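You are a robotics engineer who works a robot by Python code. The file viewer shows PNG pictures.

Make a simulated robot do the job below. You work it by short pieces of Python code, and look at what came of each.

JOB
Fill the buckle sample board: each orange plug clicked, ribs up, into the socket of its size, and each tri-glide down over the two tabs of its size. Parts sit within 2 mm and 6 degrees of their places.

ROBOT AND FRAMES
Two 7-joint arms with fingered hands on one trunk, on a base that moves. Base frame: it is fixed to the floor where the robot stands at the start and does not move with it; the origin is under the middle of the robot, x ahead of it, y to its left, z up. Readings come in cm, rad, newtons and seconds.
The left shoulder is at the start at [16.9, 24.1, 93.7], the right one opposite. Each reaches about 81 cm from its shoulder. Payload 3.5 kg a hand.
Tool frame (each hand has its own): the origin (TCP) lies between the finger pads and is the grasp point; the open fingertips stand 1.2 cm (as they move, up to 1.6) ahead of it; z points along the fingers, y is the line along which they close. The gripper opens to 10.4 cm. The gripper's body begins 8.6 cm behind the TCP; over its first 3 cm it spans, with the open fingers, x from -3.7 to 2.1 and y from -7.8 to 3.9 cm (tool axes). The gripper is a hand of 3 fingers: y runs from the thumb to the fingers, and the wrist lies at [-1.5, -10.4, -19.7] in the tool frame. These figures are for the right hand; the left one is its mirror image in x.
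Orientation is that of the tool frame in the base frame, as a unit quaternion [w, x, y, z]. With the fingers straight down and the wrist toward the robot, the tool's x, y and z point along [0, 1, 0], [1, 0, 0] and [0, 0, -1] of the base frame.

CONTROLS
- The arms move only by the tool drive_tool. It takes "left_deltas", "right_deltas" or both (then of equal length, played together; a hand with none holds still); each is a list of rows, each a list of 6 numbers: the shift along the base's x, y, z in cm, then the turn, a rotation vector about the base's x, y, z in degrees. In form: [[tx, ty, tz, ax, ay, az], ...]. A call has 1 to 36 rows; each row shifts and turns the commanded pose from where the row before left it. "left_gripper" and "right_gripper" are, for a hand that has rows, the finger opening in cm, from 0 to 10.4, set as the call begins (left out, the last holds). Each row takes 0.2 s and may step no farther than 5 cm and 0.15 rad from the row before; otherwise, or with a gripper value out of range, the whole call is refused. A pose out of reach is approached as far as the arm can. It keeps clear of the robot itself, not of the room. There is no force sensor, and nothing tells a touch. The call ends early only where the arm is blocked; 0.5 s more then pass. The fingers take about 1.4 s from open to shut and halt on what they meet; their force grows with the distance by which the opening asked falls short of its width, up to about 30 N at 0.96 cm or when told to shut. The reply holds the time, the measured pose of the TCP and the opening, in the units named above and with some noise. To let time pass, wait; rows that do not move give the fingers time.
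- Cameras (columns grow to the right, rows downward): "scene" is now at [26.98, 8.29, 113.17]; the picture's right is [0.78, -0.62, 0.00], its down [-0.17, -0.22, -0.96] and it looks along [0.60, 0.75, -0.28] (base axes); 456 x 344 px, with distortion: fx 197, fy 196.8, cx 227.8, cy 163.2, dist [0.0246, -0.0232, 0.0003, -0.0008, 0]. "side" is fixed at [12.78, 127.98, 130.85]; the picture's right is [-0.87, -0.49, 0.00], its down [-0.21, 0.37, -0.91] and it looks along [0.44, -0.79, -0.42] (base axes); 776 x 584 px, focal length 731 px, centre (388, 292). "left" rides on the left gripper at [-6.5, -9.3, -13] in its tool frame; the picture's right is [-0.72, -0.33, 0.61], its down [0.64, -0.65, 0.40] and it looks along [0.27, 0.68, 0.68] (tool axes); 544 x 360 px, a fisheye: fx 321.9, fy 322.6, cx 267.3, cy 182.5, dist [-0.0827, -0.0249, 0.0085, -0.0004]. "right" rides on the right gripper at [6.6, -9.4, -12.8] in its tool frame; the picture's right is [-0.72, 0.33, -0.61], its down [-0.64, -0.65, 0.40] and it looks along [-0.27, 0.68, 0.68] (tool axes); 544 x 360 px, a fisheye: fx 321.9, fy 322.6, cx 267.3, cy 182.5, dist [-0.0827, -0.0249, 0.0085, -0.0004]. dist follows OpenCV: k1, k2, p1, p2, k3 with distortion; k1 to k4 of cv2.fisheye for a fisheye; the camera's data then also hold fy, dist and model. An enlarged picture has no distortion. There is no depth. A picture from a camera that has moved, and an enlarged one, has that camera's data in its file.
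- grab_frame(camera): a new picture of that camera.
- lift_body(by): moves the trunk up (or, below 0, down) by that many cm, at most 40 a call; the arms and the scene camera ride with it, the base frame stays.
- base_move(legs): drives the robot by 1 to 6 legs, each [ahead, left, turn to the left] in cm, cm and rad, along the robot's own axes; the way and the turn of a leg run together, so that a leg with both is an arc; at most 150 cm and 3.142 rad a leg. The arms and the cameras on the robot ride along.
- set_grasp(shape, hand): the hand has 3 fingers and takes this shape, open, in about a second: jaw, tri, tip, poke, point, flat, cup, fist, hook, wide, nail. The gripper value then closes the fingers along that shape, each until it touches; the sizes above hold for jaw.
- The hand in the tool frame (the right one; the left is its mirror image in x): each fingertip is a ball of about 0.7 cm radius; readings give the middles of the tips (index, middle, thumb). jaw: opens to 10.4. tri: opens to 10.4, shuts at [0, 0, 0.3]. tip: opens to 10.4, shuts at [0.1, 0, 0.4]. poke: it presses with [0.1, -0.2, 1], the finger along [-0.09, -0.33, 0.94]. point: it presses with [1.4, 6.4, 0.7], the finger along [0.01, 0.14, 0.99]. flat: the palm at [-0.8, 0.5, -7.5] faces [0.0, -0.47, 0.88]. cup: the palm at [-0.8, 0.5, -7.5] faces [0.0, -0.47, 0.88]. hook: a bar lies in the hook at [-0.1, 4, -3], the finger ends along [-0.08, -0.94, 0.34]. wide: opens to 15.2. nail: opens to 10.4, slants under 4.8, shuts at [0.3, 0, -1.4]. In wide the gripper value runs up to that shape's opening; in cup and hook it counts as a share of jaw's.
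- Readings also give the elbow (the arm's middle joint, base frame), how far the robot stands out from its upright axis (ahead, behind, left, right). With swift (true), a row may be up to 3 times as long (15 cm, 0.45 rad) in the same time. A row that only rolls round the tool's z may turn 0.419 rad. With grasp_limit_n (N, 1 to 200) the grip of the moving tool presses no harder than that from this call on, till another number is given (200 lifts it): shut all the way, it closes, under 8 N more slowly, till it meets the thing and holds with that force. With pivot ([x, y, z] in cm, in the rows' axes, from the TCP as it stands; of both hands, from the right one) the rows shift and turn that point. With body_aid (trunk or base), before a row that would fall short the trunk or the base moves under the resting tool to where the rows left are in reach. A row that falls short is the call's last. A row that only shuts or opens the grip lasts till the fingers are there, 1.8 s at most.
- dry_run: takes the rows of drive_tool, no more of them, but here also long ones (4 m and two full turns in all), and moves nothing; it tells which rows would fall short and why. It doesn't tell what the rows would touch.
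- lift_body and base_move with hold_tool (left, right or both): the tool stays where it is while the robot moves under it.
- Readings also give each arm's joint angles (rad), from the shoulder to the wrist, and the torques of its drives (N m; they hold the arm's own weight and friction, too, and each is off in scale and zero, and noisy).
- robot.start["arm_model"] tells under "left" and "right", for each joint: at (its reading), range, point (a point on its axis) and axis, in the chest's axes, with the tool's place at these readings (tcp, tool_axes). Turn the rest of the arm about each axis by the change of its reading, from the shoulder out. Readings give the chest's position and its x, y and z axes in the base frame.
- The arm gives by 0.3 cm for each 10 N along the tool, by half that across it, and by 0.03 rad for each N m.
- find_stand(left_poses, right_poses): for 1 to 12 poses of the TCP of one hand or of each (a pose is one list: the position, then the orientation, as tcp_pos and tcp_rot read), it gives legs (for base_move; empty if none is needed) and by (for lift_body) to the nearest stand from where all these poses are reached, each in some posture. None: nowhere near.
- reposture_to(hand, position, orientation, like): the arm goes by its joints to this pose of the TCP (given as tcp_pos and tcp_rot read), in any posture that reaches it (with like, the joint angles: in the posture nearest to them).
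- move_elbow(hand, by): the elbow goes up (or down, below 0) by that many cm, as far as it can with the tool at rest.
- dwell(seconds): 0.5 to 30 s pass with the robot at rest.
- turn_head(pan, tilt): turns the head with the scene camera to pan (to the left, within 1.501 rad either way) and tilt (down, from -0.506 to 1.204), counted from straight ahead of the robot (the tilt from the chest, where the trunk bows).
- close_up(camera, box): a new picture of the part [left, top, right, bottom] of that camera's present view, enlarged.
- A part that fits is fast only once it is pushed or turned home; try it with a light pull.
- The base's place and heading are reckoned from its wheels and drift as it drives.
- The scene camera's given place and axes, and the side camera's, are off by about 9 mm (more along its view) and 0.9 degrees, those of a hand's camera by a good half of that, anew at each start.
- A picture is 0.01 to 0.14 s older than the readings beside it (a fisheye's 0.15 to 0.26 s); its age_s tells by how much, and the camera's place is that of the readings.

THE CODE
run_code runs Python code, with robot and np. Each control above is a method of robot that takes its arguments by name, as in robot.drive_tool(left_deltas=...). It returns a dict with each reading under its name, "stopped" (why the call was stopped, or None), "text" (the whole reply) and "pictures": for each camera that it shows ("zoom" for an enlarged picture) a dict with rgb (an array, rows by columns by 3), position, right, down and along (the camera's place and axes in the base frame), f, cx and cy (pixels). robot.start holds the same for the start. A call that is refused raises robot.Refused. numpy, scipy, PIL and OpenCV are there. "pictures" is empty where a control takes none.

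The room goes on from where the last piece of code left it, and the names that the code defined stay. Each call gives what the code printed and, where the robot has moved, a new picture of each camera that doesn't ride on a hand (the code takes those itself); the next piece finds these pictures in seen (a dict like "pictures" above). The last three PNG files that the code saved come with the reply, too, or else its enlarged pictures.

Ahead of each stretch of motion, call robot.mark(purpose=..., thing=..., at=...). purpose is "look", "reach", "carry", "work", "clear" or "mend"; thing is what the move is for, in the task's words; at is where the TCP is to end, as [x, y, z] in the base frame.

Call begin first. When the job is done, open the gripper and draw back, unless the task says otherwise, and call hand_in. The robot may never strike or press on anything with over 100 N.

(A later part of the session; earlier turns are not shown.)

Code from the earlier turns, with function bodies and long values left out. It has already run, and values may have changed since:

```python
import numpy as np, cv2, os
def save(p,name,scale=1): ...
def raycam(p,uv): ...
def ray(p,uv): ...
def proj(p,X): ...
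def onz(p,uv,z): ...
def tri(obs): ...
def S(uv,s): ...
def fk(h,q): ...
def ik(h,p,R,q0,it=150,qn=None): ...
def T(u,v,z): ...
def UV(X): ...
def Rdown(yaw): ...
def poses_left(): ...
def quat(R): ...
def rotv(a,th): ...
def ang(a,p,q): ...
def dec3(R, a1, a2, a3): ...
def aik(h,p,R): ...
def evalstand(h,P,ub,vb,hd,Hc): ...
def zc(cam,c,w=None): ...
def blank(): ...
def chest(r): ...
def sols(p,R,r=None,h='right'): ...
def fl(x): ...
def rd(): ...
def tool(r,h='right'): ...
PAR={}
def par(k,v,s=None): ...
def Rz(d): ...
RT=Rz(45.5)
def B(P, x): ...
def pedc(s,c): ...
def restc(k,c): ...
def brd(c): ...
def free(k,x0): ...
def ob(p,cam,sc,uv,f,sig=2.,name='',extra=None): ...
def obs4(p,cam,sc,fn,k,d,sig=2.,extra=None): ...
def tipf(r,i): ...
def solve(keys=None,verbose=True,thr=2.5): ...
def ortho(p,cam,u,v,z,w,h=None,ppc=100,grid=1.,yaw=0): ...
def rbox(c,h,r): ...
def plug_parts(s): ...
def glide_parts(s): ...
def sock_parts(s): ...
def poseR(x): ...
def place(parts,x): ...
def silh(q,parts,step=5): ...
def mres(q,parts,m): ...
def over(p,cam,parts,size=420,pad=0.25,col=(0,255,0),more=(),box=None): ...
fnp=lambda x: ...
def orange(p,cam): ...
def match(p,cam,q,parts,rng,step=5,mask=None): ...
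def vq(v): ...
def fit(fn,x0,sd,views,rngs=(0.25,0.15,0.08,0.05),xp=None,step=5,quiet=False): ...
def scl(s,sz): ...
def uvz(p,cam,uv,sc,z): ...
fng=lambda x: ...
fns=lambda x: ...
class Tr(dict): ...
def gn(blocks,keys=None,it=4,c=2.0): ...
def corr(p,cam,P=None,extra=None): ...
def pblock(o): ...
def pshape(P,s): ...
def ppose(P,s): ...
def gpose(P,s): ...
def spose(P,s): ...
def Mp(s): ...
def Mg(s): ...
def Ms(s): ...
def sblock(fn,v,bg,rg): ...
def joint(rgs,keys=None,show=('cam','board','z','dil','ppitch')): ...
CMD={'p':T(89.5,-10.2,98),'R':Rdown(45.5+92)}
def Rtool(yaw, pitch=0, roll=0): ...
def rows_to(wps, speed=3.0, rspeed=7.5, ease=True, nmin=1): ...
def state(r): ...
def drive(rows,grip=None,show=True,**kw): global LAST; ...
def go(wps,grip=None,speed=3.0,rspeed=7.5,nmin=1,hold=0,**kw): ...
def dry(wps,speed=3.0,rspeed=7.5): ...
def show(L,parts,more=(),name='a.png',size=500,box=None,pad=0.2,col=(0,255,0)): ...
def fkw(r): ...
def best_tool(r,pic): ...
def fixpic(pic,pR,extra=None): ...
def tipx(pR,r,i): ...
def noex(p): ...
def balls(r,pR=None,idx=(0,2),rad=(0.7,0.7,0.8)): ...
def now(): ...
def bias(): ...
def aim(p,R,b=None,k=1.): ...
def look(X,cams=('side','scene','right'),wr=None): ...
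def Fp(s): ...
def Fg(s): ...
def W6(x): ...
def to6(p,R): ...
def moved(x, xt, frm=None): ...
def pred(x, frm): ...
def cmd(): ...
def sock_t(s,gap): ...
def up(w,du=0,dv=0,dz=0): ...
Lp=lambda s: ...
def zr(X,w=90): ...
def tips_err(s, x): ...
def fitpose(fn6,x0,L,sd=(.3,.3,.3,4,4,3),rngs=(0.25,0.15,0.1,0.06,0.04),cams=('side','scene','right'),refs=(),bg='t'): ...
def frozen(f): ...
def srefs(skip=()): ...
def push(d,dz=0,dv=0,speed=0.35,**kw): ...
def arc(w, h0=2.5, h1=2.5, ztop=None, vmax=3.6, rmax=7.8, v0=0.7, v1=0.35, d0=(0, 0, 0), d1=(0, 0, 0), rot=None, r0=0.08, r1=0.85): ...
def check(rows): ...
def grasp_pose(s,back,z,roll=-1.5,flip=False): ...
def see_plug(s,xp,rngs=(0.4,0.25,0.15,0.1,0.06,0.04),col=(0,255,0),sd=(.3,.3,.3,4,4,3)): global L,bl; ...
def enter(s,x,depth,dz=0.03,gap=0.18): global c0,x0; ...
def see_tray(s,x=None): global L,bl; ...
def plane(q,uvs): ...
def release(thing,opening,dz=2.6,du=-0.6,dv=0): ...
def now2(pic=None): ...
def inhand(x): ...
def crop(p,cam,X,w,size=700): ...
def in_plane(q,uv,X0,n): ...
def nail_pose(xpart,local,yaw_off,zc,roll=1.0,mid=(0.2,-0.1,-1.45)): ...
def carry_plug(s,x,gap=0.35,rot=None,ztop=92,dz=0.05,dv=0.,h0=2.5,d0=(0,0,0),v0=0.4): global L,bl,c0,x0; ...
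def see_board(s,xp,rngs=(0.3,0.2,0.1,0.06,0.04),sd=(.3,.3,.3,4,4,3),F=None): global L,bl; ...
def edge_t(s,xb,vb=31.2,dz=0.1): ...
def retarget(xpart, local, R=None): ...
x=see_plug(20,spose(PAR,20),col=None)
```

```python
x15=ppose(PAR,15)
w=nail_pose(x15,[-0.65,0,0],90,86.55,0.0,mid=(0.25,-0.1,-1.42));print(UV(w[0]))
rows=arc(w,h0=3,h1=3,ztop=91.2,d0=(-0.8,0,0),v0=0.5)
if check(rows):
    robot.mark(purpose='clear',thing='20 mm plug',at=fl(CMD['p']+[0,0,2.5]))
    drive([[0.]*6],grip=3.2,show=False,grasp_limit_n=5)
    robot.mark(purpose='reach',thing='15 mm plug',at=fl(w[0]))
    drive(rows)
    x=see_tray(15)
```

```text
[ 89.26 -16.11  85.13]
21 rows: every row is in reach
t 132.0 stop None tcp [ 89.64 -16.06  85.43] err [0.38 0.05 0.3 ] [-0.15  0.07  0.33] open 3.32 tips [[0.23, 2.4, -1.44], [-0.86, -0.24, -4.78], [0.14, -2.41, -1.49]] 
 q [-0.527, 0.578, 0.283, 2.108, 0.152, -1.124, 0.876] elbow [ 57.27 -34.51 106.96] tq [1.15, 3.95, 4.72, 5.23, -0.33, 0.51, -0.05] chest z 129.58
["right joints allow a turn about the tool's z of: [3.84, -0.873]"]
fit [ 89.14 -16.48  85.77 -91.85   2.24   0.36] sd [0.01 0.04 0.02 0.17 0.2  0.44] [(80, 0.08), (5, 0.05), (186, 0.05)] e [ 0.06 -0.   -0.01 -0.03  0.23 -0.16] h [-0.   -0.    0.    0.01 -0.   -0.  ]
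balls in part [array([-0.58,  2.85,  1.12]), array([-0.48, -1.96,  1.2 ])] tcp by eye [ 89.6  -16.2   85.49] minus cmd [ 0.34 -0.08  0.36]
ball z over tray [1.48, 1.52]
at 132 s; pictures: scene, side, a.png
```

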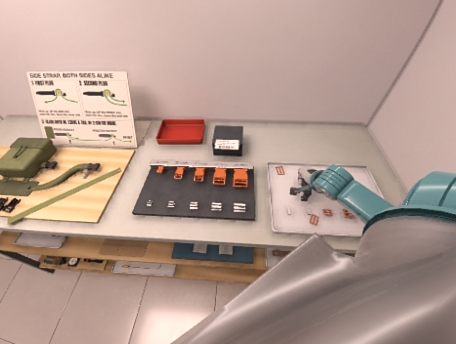

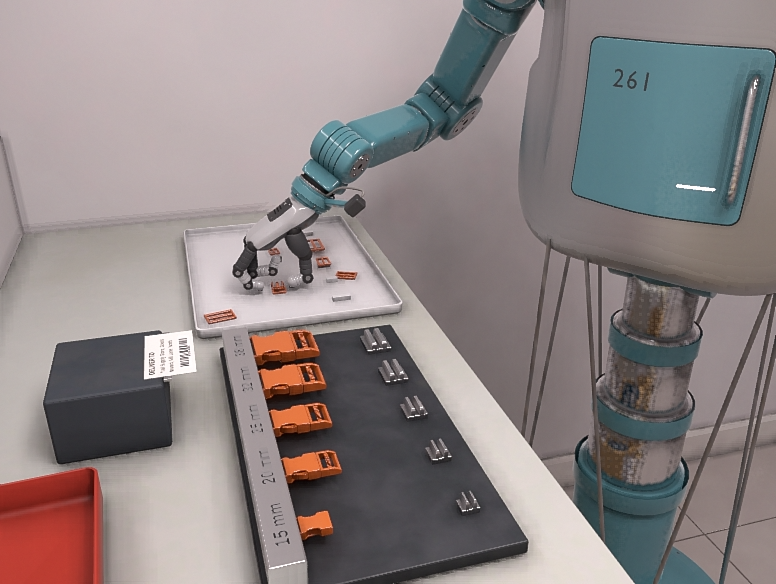

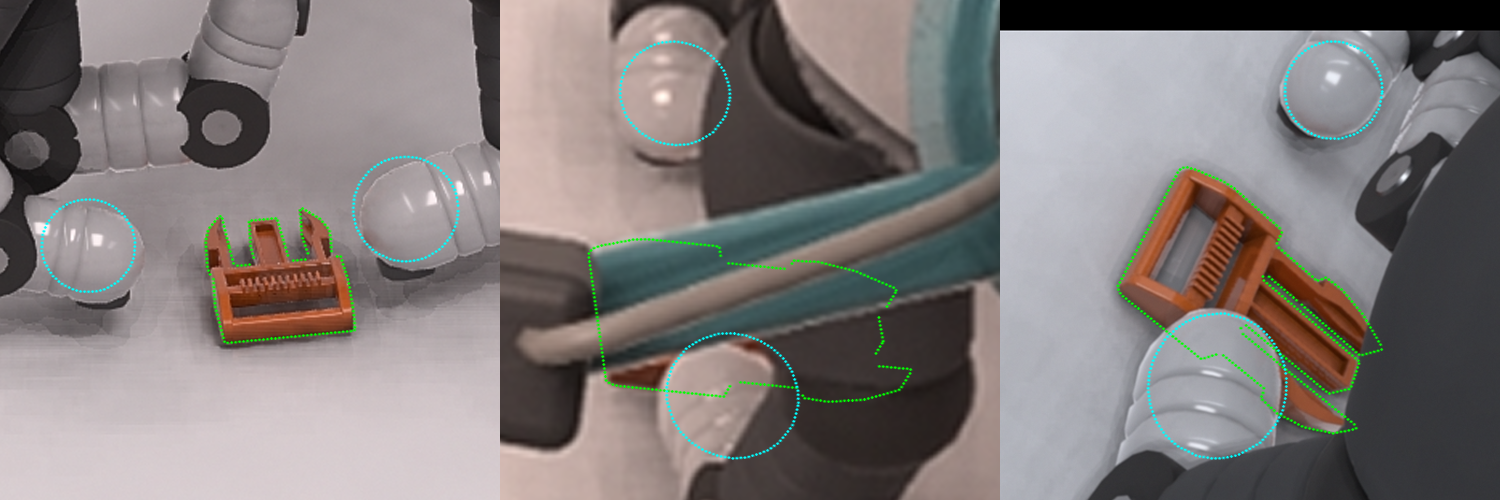

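```python
r=go([up(cmd(),-0.36,0.1,-0.37)],speed=0.3)
x=see_tray(15,x)
```

```text
t 133.0 stop None tcp [ 89.26 -16.2   84.86] err [ 0.36 -0.19  0.1 ] [-0.15  0.07  0.33] open 3.32 tips [[0.23, 2.4, -1.44], [-0.86, -0.24, -4.78], [0.14, -2.41, -1.49]] 
 q [-0.531, 0.565, 0.272, 2.103, 0.133, -1.114, 0.878] elbow [ 56.94 -34.67 107.02] tq [1.59, 3.82, 4.65, 5.03, -0.29, 0.54, -0.06] chest z 129.58
["right joints allow a turn about the tool's z of: [4.014, -0.873]"]
fit [ 89.14 -16.49  85.76 -91.89   2.22   0.17] sd [0.01 0.04 0.02 0.17 0.21 0.43] [(80, 0.06), (11, 0.09), (160, 0.04)] e [ 0.04 -0.01  0.01  0.04  0.1  -0.12] h [-0.01  0.    0.   -0.01 -0.    0.  ]
balls in part [array([-0.61,  2.48,  0.55]), array([-0.5 , -2.32,  0.61])] tcp by eye [ 89.24 -16.15  84.9 ] minus cmd [ 0.34 -0.13  0.14]
ball z over tray [0.9, 0.94]
at 133 s; pictures: scene, side, a.png
```

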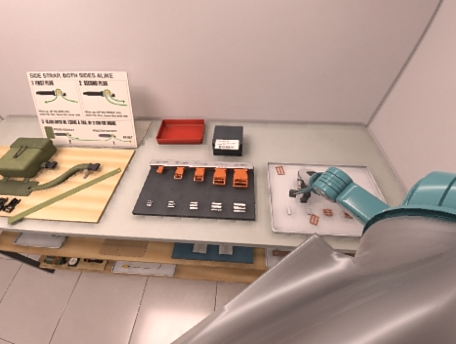

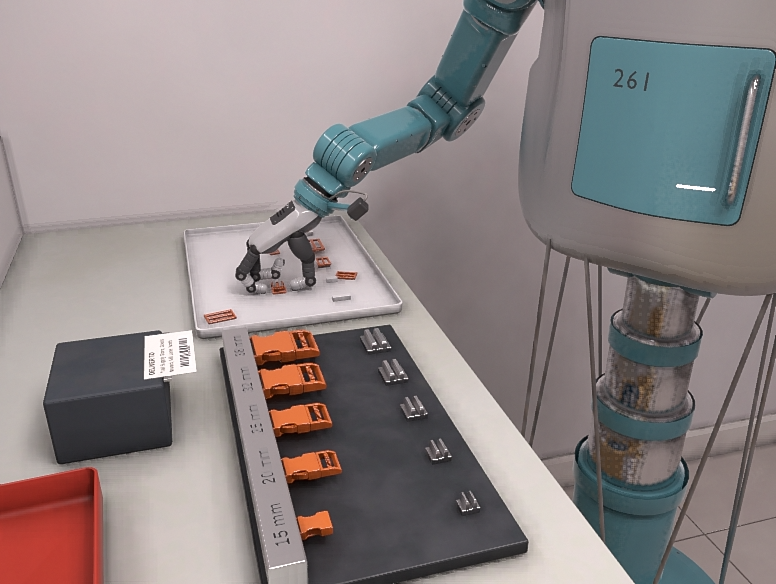

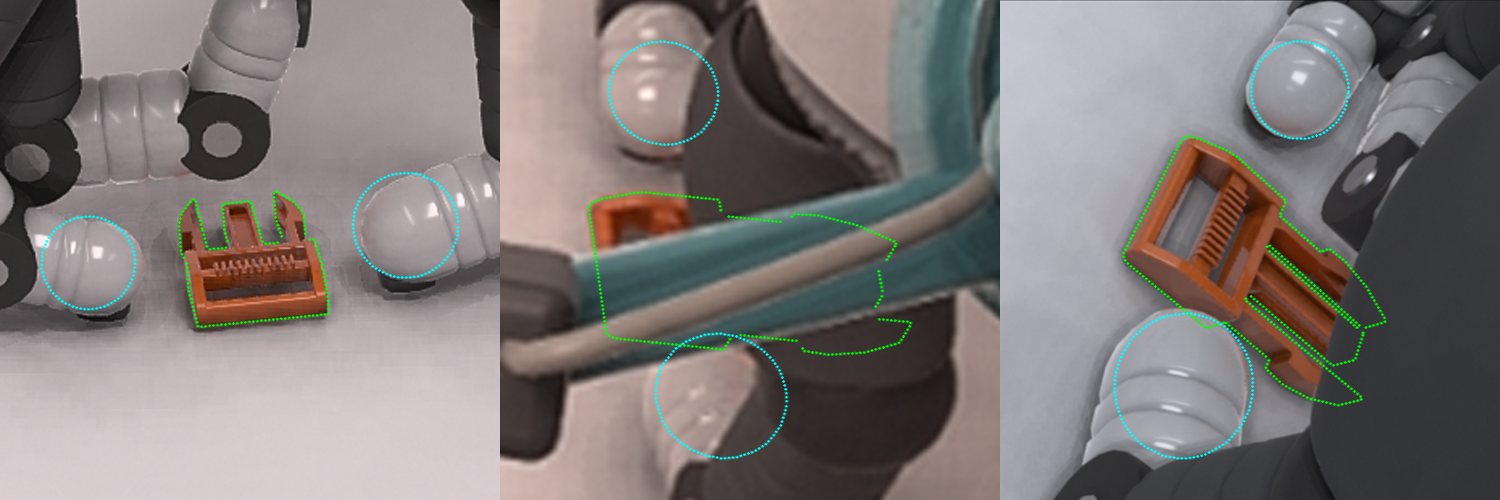

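```python
r=drive([[0,0,0.12,0,0,0]]+[[0.]*6]*5,grip=0,grasp_limit_n=4.5)
x=see_tray(15,x)
```

```text
t 134.7 stop None tcp [ 89.03 -16.04  85.04] err [ 0.13 -0.02  0.16] [0.   0.   0.33] open 1.3 tips [[0.29, 1.34, -1.35], [-0.82, -0.32, -5.33], [0.3, -1.74, -1.32]] 
 q [-0.534, 0.576, 0.267, 2.112, 0.133, -1.119, 0.894] elbow [ 57.18 -34.82 107.28] tq [0.32, 4.15, 4.15, 4.66, -0.14, 0.27, -0.05] chest z 129.61
["right joints allow a turn about the tool's z of: [4.014, -0.873]"]
fit [ 88.88 -16.38  85.76 -91.05  -0.06   0.57] sd [0.01 0.04 0.02 0.17 0.21 0.43] [(73, 0.06), (9, 0.24), (125, 0.07)] e [ 0.02 -0.01  0.05  0.11 -0.   -0.14] h [-0.01 -0.    0.    0.01 -0.01  0.  ]
balls in part [array([-0.72,  1.53,  0.6 ]), array([-0.75, -1.55,  0.6 ])] tcp by eye [ 89.08 -15.94  85.03] minus cmd [0.17 0.07 0.15]
ball z over tray [0.93, 0.9]
at 135 s; pictures: scene, side, a.png
```

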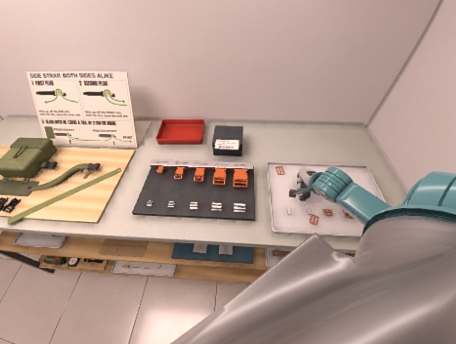

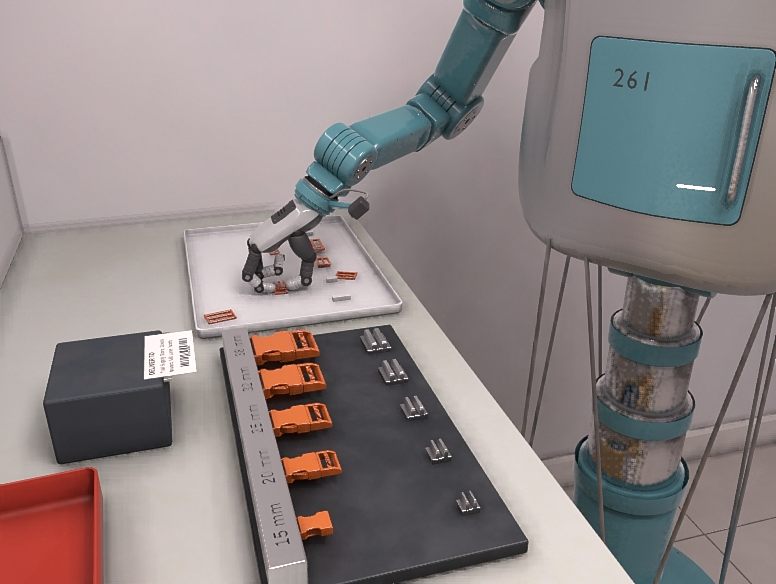

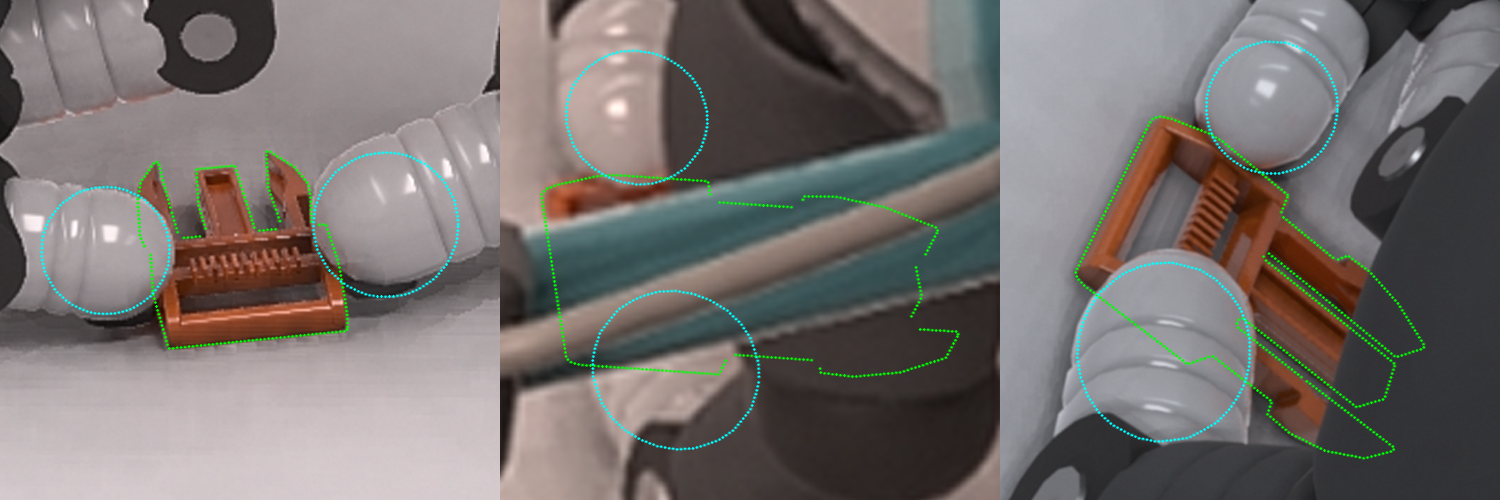

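```python
c0=cmd();x0=x.copy();rt=np.array([80.5,-10.96,86.13+0.325+0.4,0.6,1.5,0]);w=moved(x,rt);print(UV(w[0]))
rows=[[0,0,0.1,0,0,0],[0,0,0.15,0,0,0],[0,0,0.25,0,0,0]];CMD['p']=c0[0]+[0,0,0.5];rows+=arc(w,h0=1.0,h1=1.0,ztop=87.4,v0=0.4,vmax=2.5,v1=0.25,rmax=8.3);CMD['p']=c0[0]
if check(rows):
    robot.mark(purpose='carry',thing='15 mm plug',at=fl(w[0]))
    drive(rows)
    x=see_tray(15,pred(x0,c0))
```

```text
[ 80.11 -10.96  85.98]
17 rows: every row is in reach
t 138.6 stop None tcp [ 80.27 -10.99  86.12] err [ 0.16 -0.03  0.14] [ 0.18 -0.14 -0.1 ] open 1.23 tips [[0.29, 1.34, -1.35], [-0.8, -0.25, -5.59], [0.23, -1.59, -1.52]] 
 q [-0.812, 1.171, 0.215, 2.012, 1.573, -0.616, -0.934] elbow [ 67.67 -40.54 119.97] tq [2.25, 4.74, 5.61, 3.33, 0.19, 0.41, -0.01] chest z 129.54
["right joints allow a turn about the tool's z of: [1.92, -3.142]"]
fit [ 80.85 -10.93  86.76   0.6   -4.08  -2.96] sd [0.01 0.04 0.02 0.26 0.28 0.31] [(48, 0.04), (57, 0.07), (125, 0.07)] e [-0.   -0.02  0.04  0.06 -0.09 -0.06] h [ 0.01  0.   -0.   -0.01  0.   -0.  ]
balls in part [array([-0.72,  1.39,  0.85]), array([-0.69, -1.55,  0.89])] tcp by eye [ 80.31 -10.86  86.14] minus cmd [0.19 0.1  0.16]
ball z over tray [2.04, 2.23]
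at 139 s; pictures: scene, side, a.png
```

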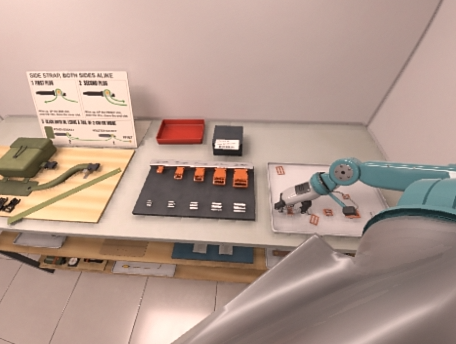

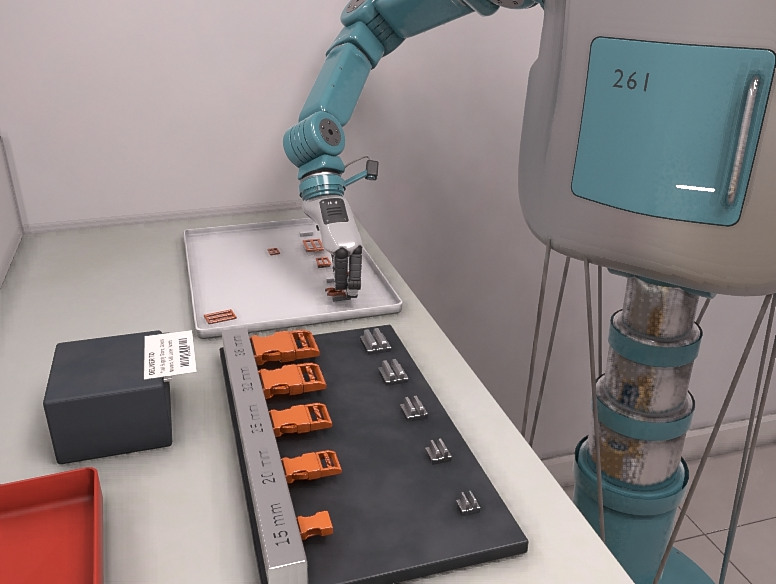

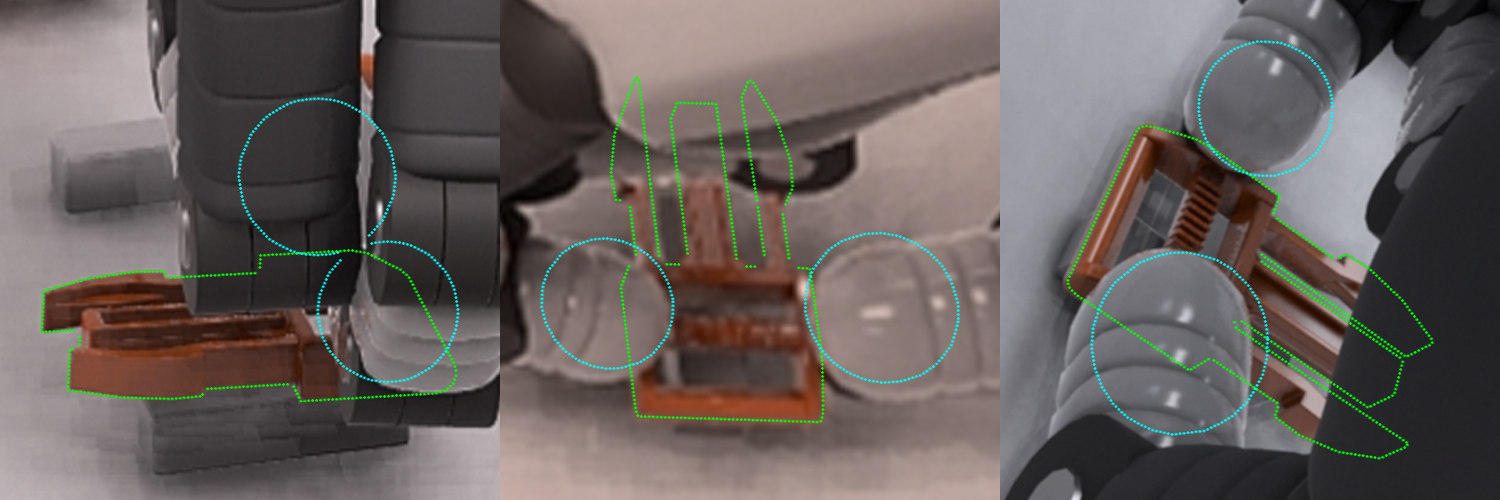

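```python
r=go([up(cmd(),-0.2,-0.03,-0.26)],speed=0.2,show=False)
c=cmd();w=(c[0]+T(-0.12,0,-0.68),Rtool(90.6,0,-1.2))
r=drive([[0.]*6]*2+rows_to([w],speed=0.25,rspeed=2),grip=3.0)
xr=np.array([80.6,-10.95,86.455,0.6,3,0]);x=see_tray(15,xr)
```

```text
t 142.2 stop None tcp [ 79.96 -10.76  85.27] err [0.17 0.23 0.23] [-0.05 -0.24  0.05] open 3.06 tips [[0.11, 2.23, -1.42], [-0.8, -0.42, -4.8], [0.2, -2.32, -1.48]] 
 q [-0.798, 1.133, 0.185, 1.993, 1.592, -0.595, -1.028] elbow [ 66.99 -40.64 119.56] tq [2.36, 4.11, 5.41, 3.02, 0.32, 0.25, -0.05] chest z 129.54
["right joints allow a turn about the tool's z of: [1.571, -3.142]"]
fit [ 80.7  -10.99  86.41   1.83   2.12  -0.46] sd [0.01 0.04 0.02 0.26 0.23 0.27] [(48, 0.03), (40, 0.09), (113, 0.07)] e [ 0.06  0.06  0.07 -0.27  0.12 -0.07] h [ 0.01  0.   -0.   -0.01  0.   -0.  ]
balls in part [array([-0.6 ,  2.44,  0.23]), array([-0.79, -2.11,  0.16])] tcp by eye [ 80.18 -10.77  85.18] minus cmd [0.39 0.22 0.14]
ball z over tray [1.2, 1.17]
at 142 s; pictures: scene, side, a.png
```

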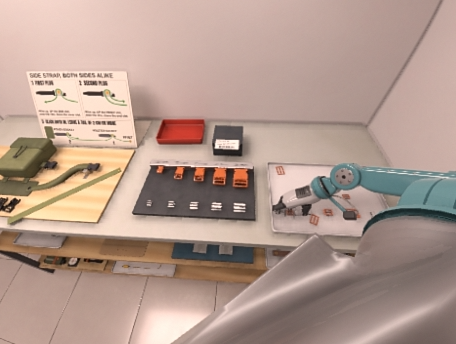

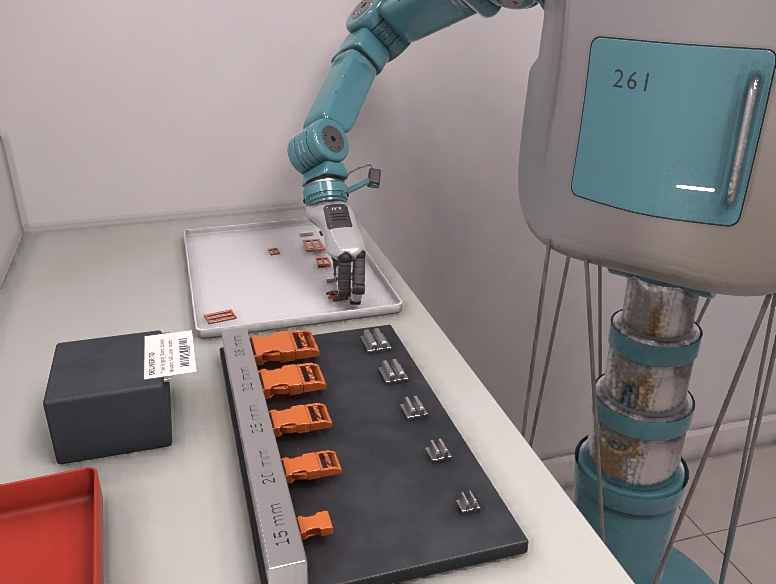

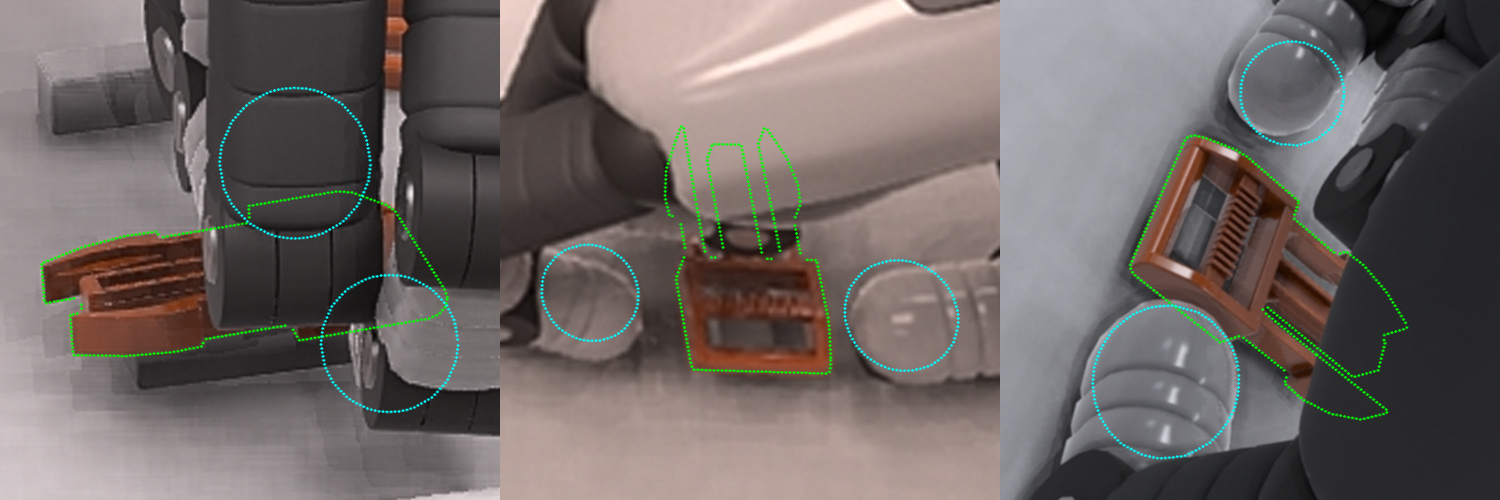

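```python
r=go([up(cmd(),-0.03,-0.14,-0.12)],speed=1,show=False)
r=drive([[0.]*6],grip=0,grasp_limit_n=4)
x=see_tray(15,x)
```

```text
t 144.2 stop None tcp [ 79.99 -11.07  85.03] err [0.22 0.06 0.11] [-0.05 -0.24  0.05] open 1.63 tips [[0.21, 1.3, -1.46], [-0.78, -0.29, -5.06], [0.19, -1.74, -1.65]] 
 q [-0.801, 1.127, 0.187, 1.988, 1.595, -0.595, -1.038] elbow [ 66.73 -40.54 119.31] tq [1.85, 4.46, 5.57, 3.25, 0.28, 0.29, -0.03] chest z 129.54
["right joints allow a turn about the tool's z of: [1.571, -3.142]"]
fit [ 80.68 -11.12  86.44   2.23   2.56  -0.2 ] sd [0.01 0.04 0.02 0.32 0.31 0.29] [(41, 0.04), (37, 0.1), (84, 0.11)] e [ 0.02  0.03  0.04 -0.1  -0.01 -0.11] h [ 0.    0.   -0.01 -0.01  0.    0.  ]
balls in part [array([-0.83,  1.41,  0.02]), array([-0.9 , -1.63,  0.14])] tcp by eye [ 80.03 -11.01  85.01] minus cmd [0.27 0.13 0.09]
ball z over tray [1.04, 1.18]
at 144 s; pictures: scene, side, a.png
```

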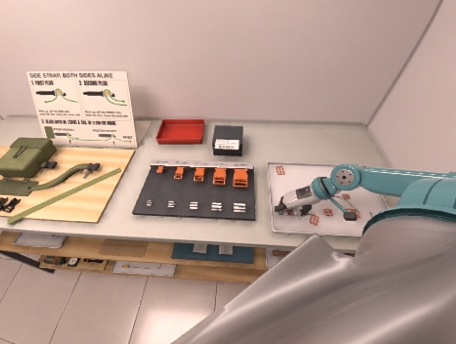

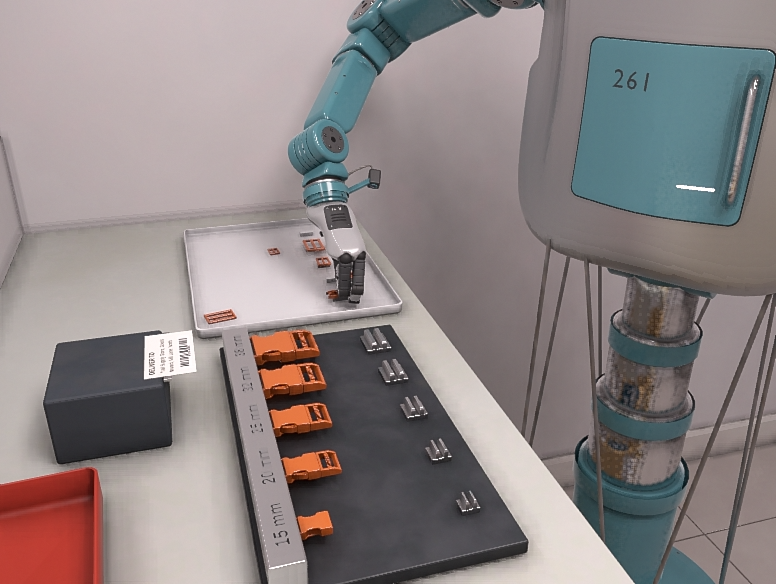

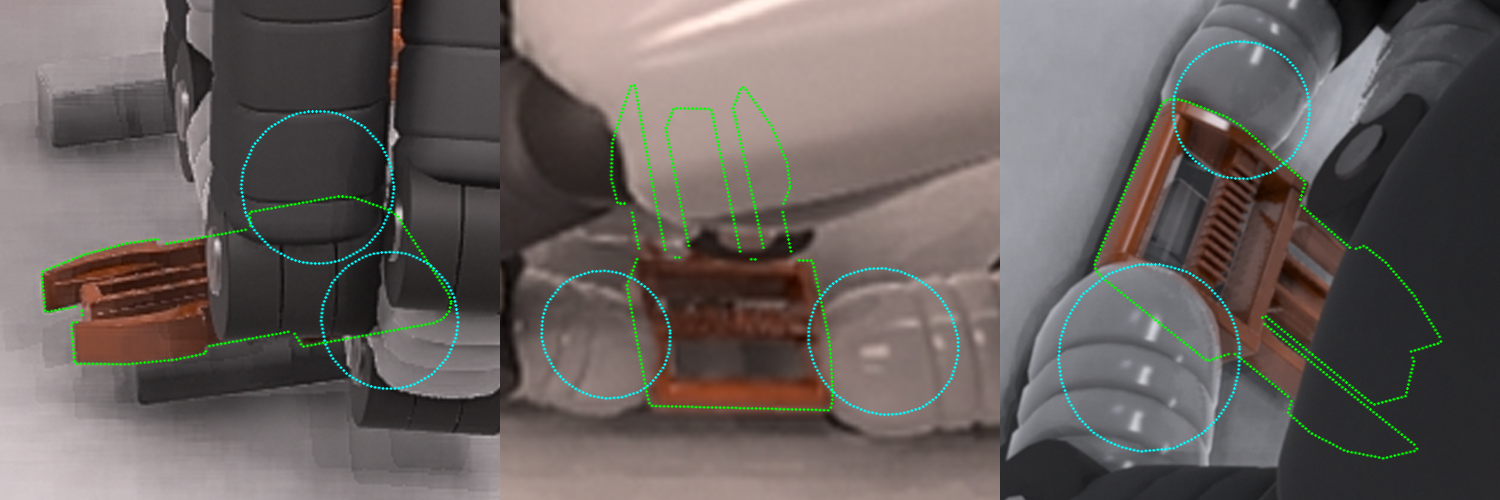

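```python
x=carry_plug(15,x,gap=0.6,ztop=89.6,h0=2.5,dz=0.05,dv=0.08)
```

```text
21 rows: every row is in reach
t 148.8 stop None tcp [88.72 35.7  87.08] err [0.24 0.25 0.2 ] [ 0.21  0.01 -0.11] open 1.64 tips [[0.21, 1.3, -1.46], [-0.77, -0.35, -5.53], [0.19, -1.74, -1.65]] 
 q [0.916, 0.052, -0.693, 0.784, 0.859, -0.887, -0.611] elbow [ 75.03   0.89 111.21] tq [15.83, -1.18, 3.01, 5.68, 0.15, 0.57, -0.03] chest z 129.63
["right joints allow a turn about the tool's z of: [1.571, -0.175]"]
fit [89.51 35.61 88.54  1.4  -0.92  0.07] sd [0.01 0.01 0.01 0.3  0.34 0.37] [(79, 0.04), (26, 0.09), (83, 0.07), (22, 0.07)] e [ 0.07  0.01 -0.   -0.09  0.24 -0.05] h [-0.01  0.01 -0.   -0.02 -0.01 -0.  ]
tip [-0.41  0.27  0.2 ] front [-2.72  0.25  0.16] yaw,pitch,roll [ 0.61 -0.92  0.07]
balls in part [array([-0.86,  1.37,  0.12]), array([-0.98, -1.67,  0.22])] tcp by eye [88.86 35.7  87.16] minus cmd [0.39 0.25 0.28]
at 149 s; pictures: scene, side, a.png
```

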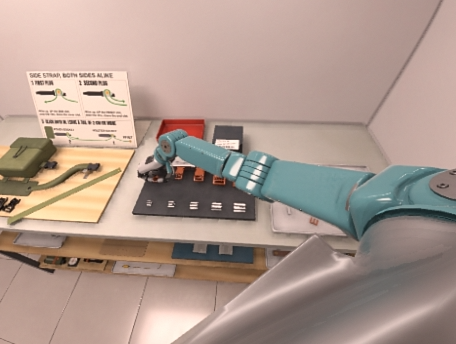

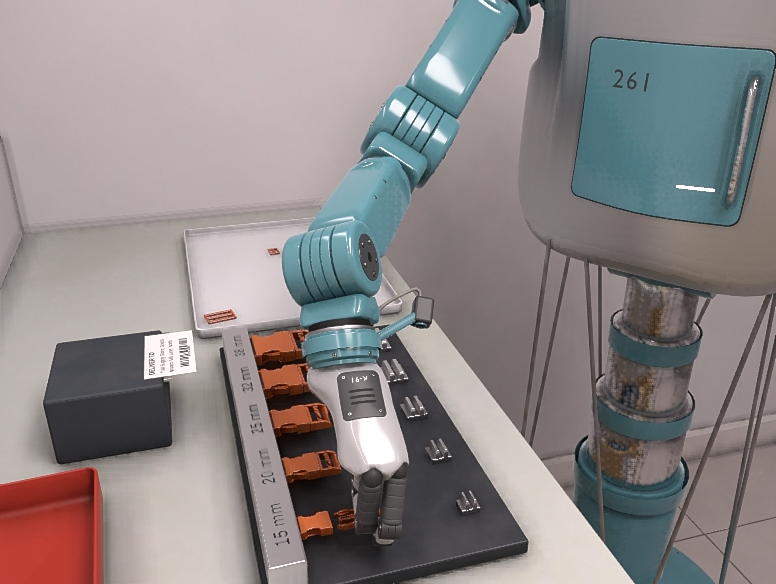

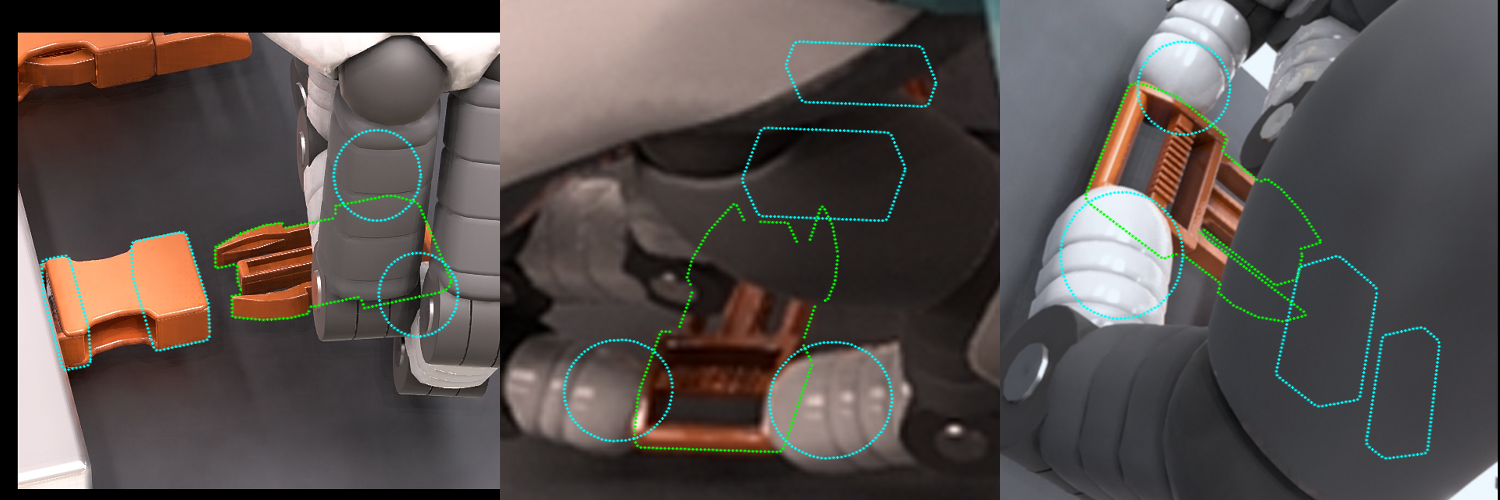

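```python
c0=cmd();x0=x.copy();w=moved(x,sock_t(15,Lp(15)+0.18))
r=go([w],speed=0.25,rspeed=3)
x=see_plug(15,pred(x0,c0))
```

```text
t 149.5 stop None tcp [88.99 35.24 86.98] err [0.31 0.02 0.24] [ 0.17 -0.35 -0.11] open 1.64 tips [[0.21, 1.3, -1.46], [-0.77, -0.35, -5.53], [0.19, -1.74, -1.65]] 
 q [0.916, 0.058, -0.684, 0.777, 0.871, -0.892, -0.614] elbow [ 75.13   0.86 111.33] tq [15.62, -0.8, 3.37, 5.96, 0.23, 0.46, 0.01] chest z 129.63
["right joints allow a turn about the tool's z of: [1.571, -0.175]"]
fit [89.77 35.28 88.42  0.81 -0.41 -0.08] sd [0.01 0.01 0.01 0.3  0.34 0.36] [(72, 0.03), (26, 0.12), (82, 0.06), (23, 0.13), (7, 0.12)] e [ 0.06 -0.02  0.01  0.09  0.21 -0.06] h [-0.01  0.   -0.01 -0.01 -0.01 -0.  ]
tip [-0.15 -0.08  0.06] front [-2.46 -0.08  0.04] yaw,pitch,roll [ 0.02 -0.41 -0.08]
balls in part [array([-0.88,  1.34,  0.16]), array([-0.99, -1.7 ,  0.25])] tcp by eye [89.09 35.35 87.08] minus cmd [0.42 0.13 0.35]
at 150 s; pictures: scene, side, a.png
```

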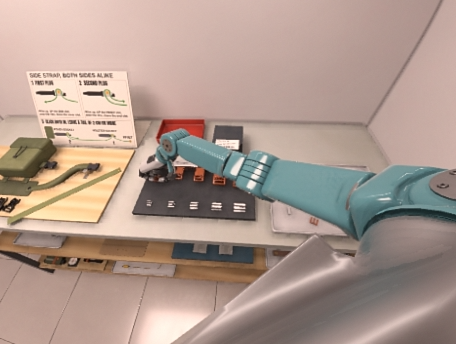

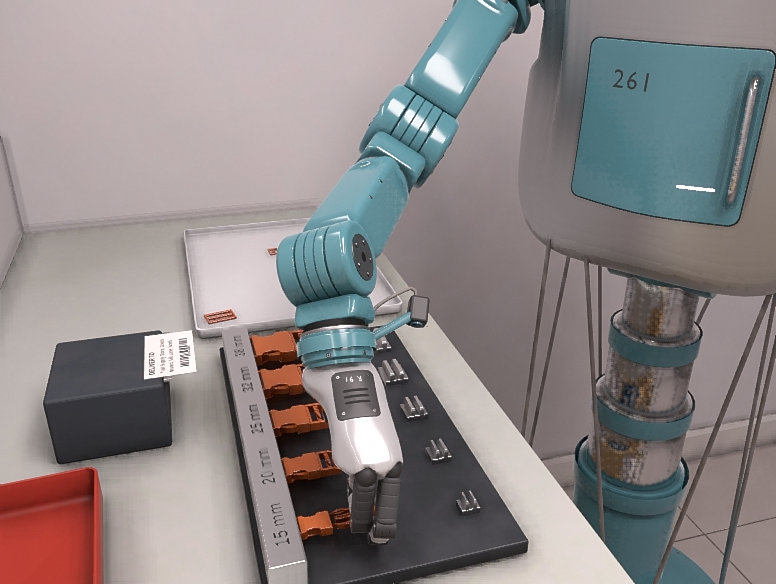

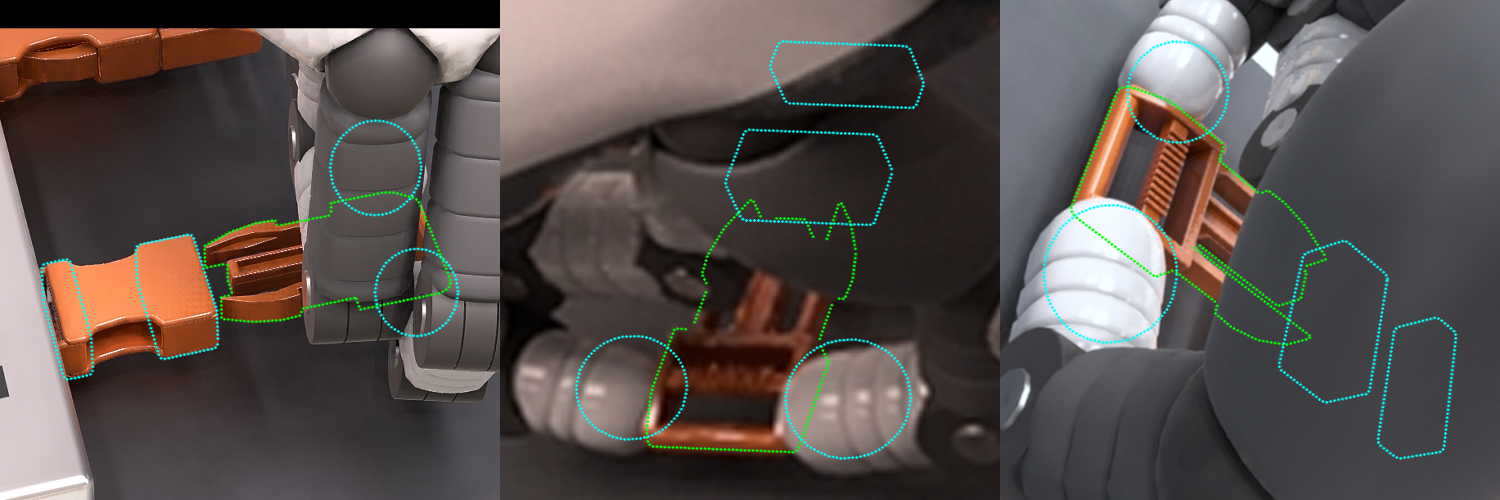

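```python
if check([fl(np.r_[T(0.4,0,0),0,0,0])]*8):
    x=enter(15,x,0.7,dz=0.0,gap=0.12)
```

```text
8 rows: every row is in reach
t 150.8 stop None tcp [89.77 35.41 86.9 ] err [0.25 0.1  0.2 ] [ 0.27 -0.08 -0.07] open 1.24 tips [[0.33, 1.1, -1.34], [-0.77, -0.35, -5.53], [0.22, -1.5, -1.63]] 
 q [0.956, 0.031, -0.667, 0.672, 0.911, -0.873, -0.686] elbow [ 75.23   1.99 111.84] tq [16.34, -1.17, 2.76, 5.61, 0.19, 0.49, -0.01] chest z 129.63
["right joints allow a turn about the tool's z of: [1.571, -0.175]"]
Traceback (most recent call last):
  File "code42", line 11, in fitpose
    rb=[sblock(f,(L[c],c),'b',min(rg,0.12)) for f in refs for c in cams if c!='side']
        ~~~~~~^^^^^^^^^^^^^^^^^^^^^^^^^^^^^
  File "code30", line 67, in sblock
    m=match(v[0],v[1],q,parts,max(2,rg*k),3 if 'scene' in v[1] else 5,v[2] if len(v)>2 else None);sg=max(0.5,k*max(0.015,rg/5))
  File "code26", line 12, in match
    O,Lm=orange(p,cam);Hh,Ww=O.shape;s=silh(q,parts,step);out=[]
                                       ~~~~^^^^^^^^^^^^^^
  File "code23", line 48, in silh
    if all(j==i or cv2.pointPolygonTest(U[j][Hh[j]].astype('f4'),tuple(map(float,x+n*1.5)),True)<-1.5 for j in range(len(U))): out.append((i,a,b,t,x,n))
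                                                                                                               ~~~~~^^^^^^^^
<run_path>.BrokenOff: this piece has run for an hour
at 151 s; pictures: scene, side, 612_zoom.png, 614_zoom.png, 616_zoom.png
```

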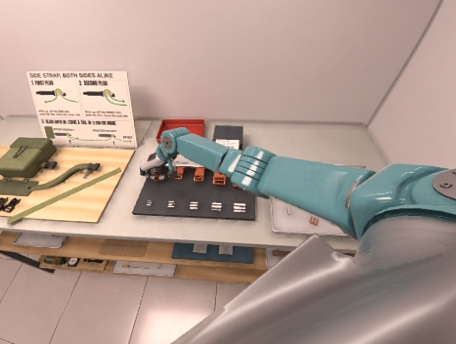

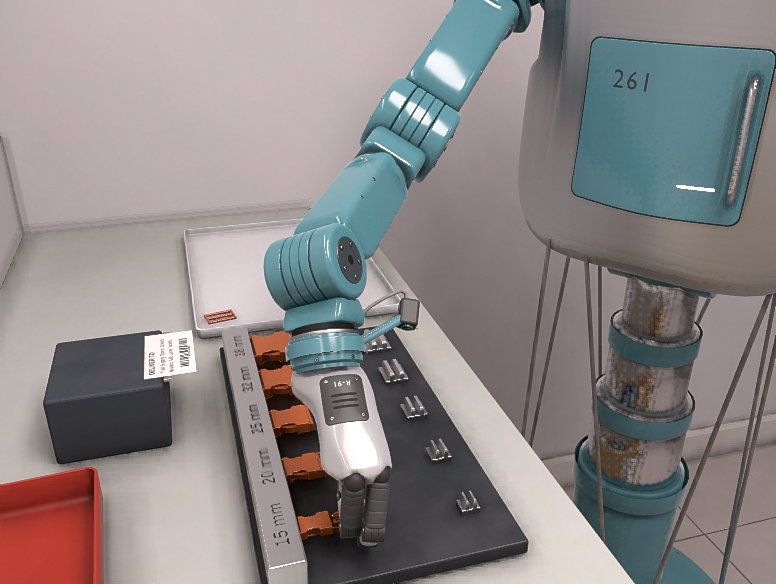

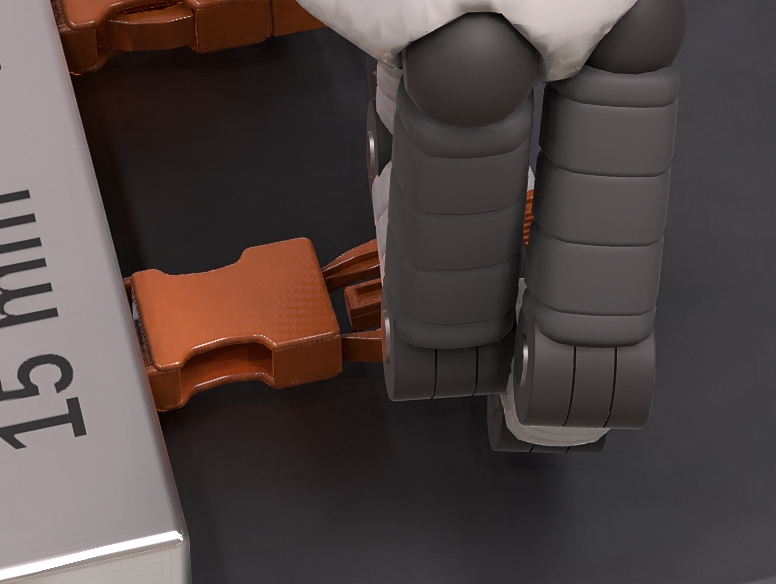

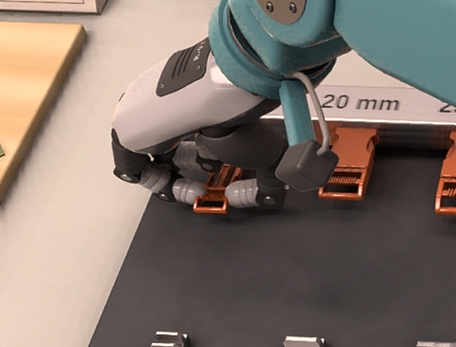

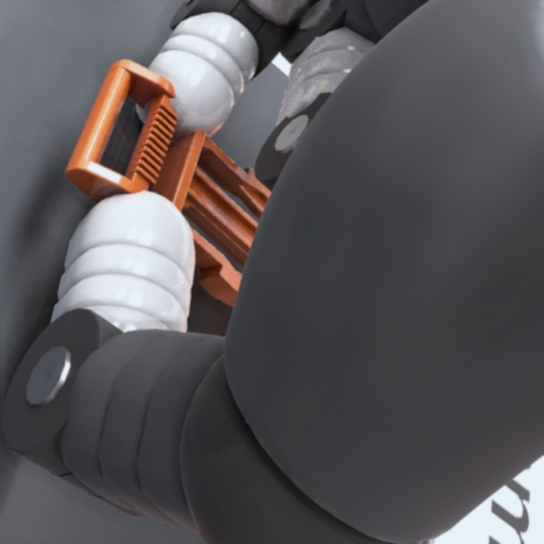

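```python
import time
def silh(q,parts,step=5):
    for v in parts:
        if not np.all(np.isfinite(v)) or np.min((v-q['position'])@np.array(q['along']))<1.0: return []
    U=[proj(q,v) for v in parts]
    if max(np.abs(u).max() for u in U)>6000: return []
    Hh=[cv2.convexHull(u.astype('f4'),returnPoints=False).ravel() for u in U];out=[]
    for i,(u,h) in enumerate(zip(U,Hh)):
        c=u.mean(0);acc=step/2
        for a,b in zip(h,np.roll(h,-1)):
            d=u[b]-u[a];L=np.linalg.norm(d)
            if L<1e-6:continue
            n=np.array([d[1],-d[0]])/L
            if n@(u[a]-c)<0:n=-n
            while acc<L:
                t=acc/L;x=u[a]+t*d;acc+=step
                if all(j==i or cv2.pointPolygonTest(U[j][Hh[j]].astype('f4'),tuple(map(float,x+n*1.5)),True)<-1.5 for j in range(len(U))): out.append((i,a,b,t,x,n))
            acc-=L
    return out
L=look(RT@np.array([91.0,35.4,88.4]),wr=140)
save(np.hstack([cv2.resize(L[c]['rgb'],(640,int(640*L[c]['rgb'].shape[0]/L[c]['rgb'].shape[1])))[:420] for c in L]),'a.png')
print([L[c]['rgb'].shape for c in L])
```

```text
[(584, 776, 3), (347, 456, 3), (544, 544, 3)]
at 151 s; pictures: a.png
```

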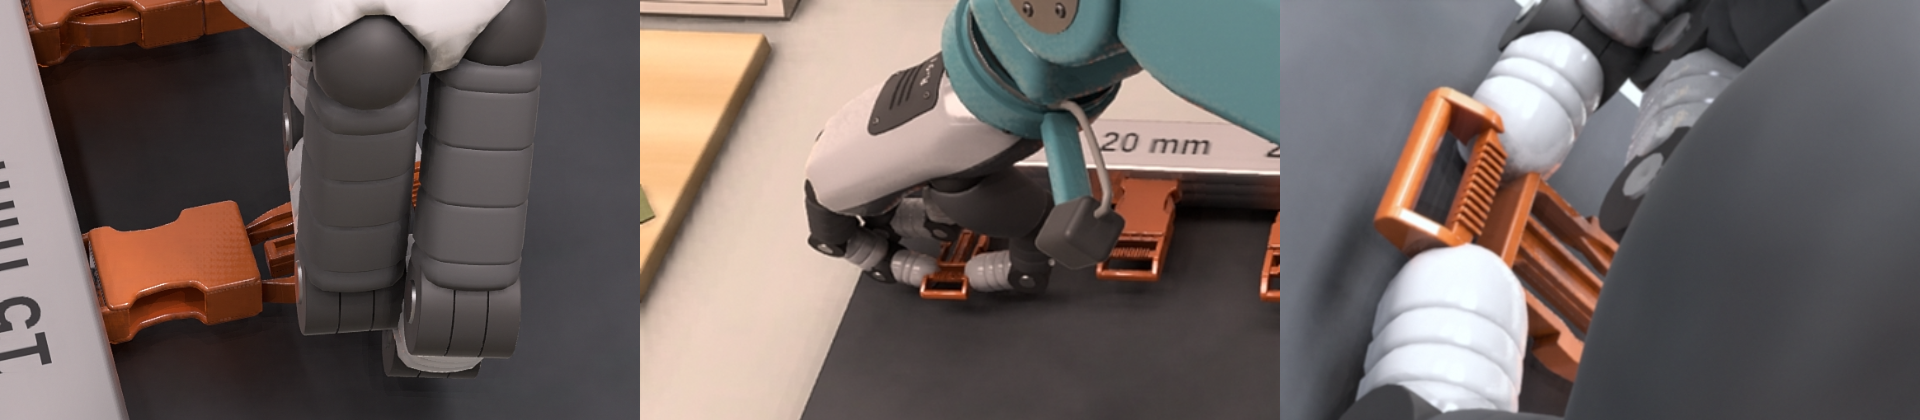

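```python
t0=time.time()
L=look(RT@np.array([91.0,35.4,88.4]),wr=170)
res=[]
for g in ([90.3,35.4,88.5,0.8,5,0],[90.3,35.4,88.7,0.8,12,0],[90.4,35.4,88.4,0.8,0,0]):
    xx=fitpose(Fp(15),np.array(g),L,bg='b',rngs=(0.3,0.2,0.12,0.08,0.05),sd=(.3,.3,.3,4,8,6));res.append(xx);tips_err(15,xx)
print(time.time()-t0)
x=res[0];bl=inhand(x)
show(L,Fp(15)(x),[(Ms(15)(PAR)+bl,(0,255,255))],size=620)
print(UV(CMD['p']))
```

```text
fit [90.51 35.29 88.51  5.62 13.37  8.94] sd [0.01 0.03 0.03 0.56 0.69 0.44] [(23, 0.21), (20, 0.41), (29, 0.12)] e [ 0.08  0.01 -0.01 -0.11  0.3   0.02] h [ 0.06 -0.06  0.02  0.21  0.04  0.01]
tip [ 0.52  0.1  -0.4 ] front [-1.72 -0.09  0.13] yaw,pitch,roll [ 4.84 13.37  8.94]
fit [89.97 35.29 88.76 -0.91 20.97 -2.71] sd [0.01 0.03 0.03 0.46 0.54 0.54] [(32, 0.26), (19, 0.66), (21, 0.04)] e [-0.04 -0.05 -0.01  0.19 -0.07 -0.02] h [ 0.01 -0.01  0.    0.02  0.01  0.  ]
tip [-0.11 -0.14 -0.45] front [-2.26 -0.08  0.38] yaw,pitch,roll [-1.69 20.97 -2.71]
fit [90.16 35.32 88.41  4.04  5.6   5.45] sd [0.02 0.03 0.03 0.39 0.36 0.42] [(25, 0.22), (39, 0.39), (26, 0.04)] e [-0.09 -0.13  0.    0.52 -0.44  0.13] h [ 0.04 -0.04  0.02  0.15  0.02  0.01]
tip [ 0.23  0.08 -0.19] front [-2.07 -0.05  0.03] yaw,pitch,roll [3.26 5.6  5.45]
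9.862967014312744
balls in part [array([-1.14,  1.44, -0.83]), array([-1.39, -1.11, -0.27])] tcp by eye [89.44 35.64 86.82] minus cmd [-0.08  0.33  0.12]
[89.52 35.32 86.7 ]
at 151 s; pictures: a.png
```

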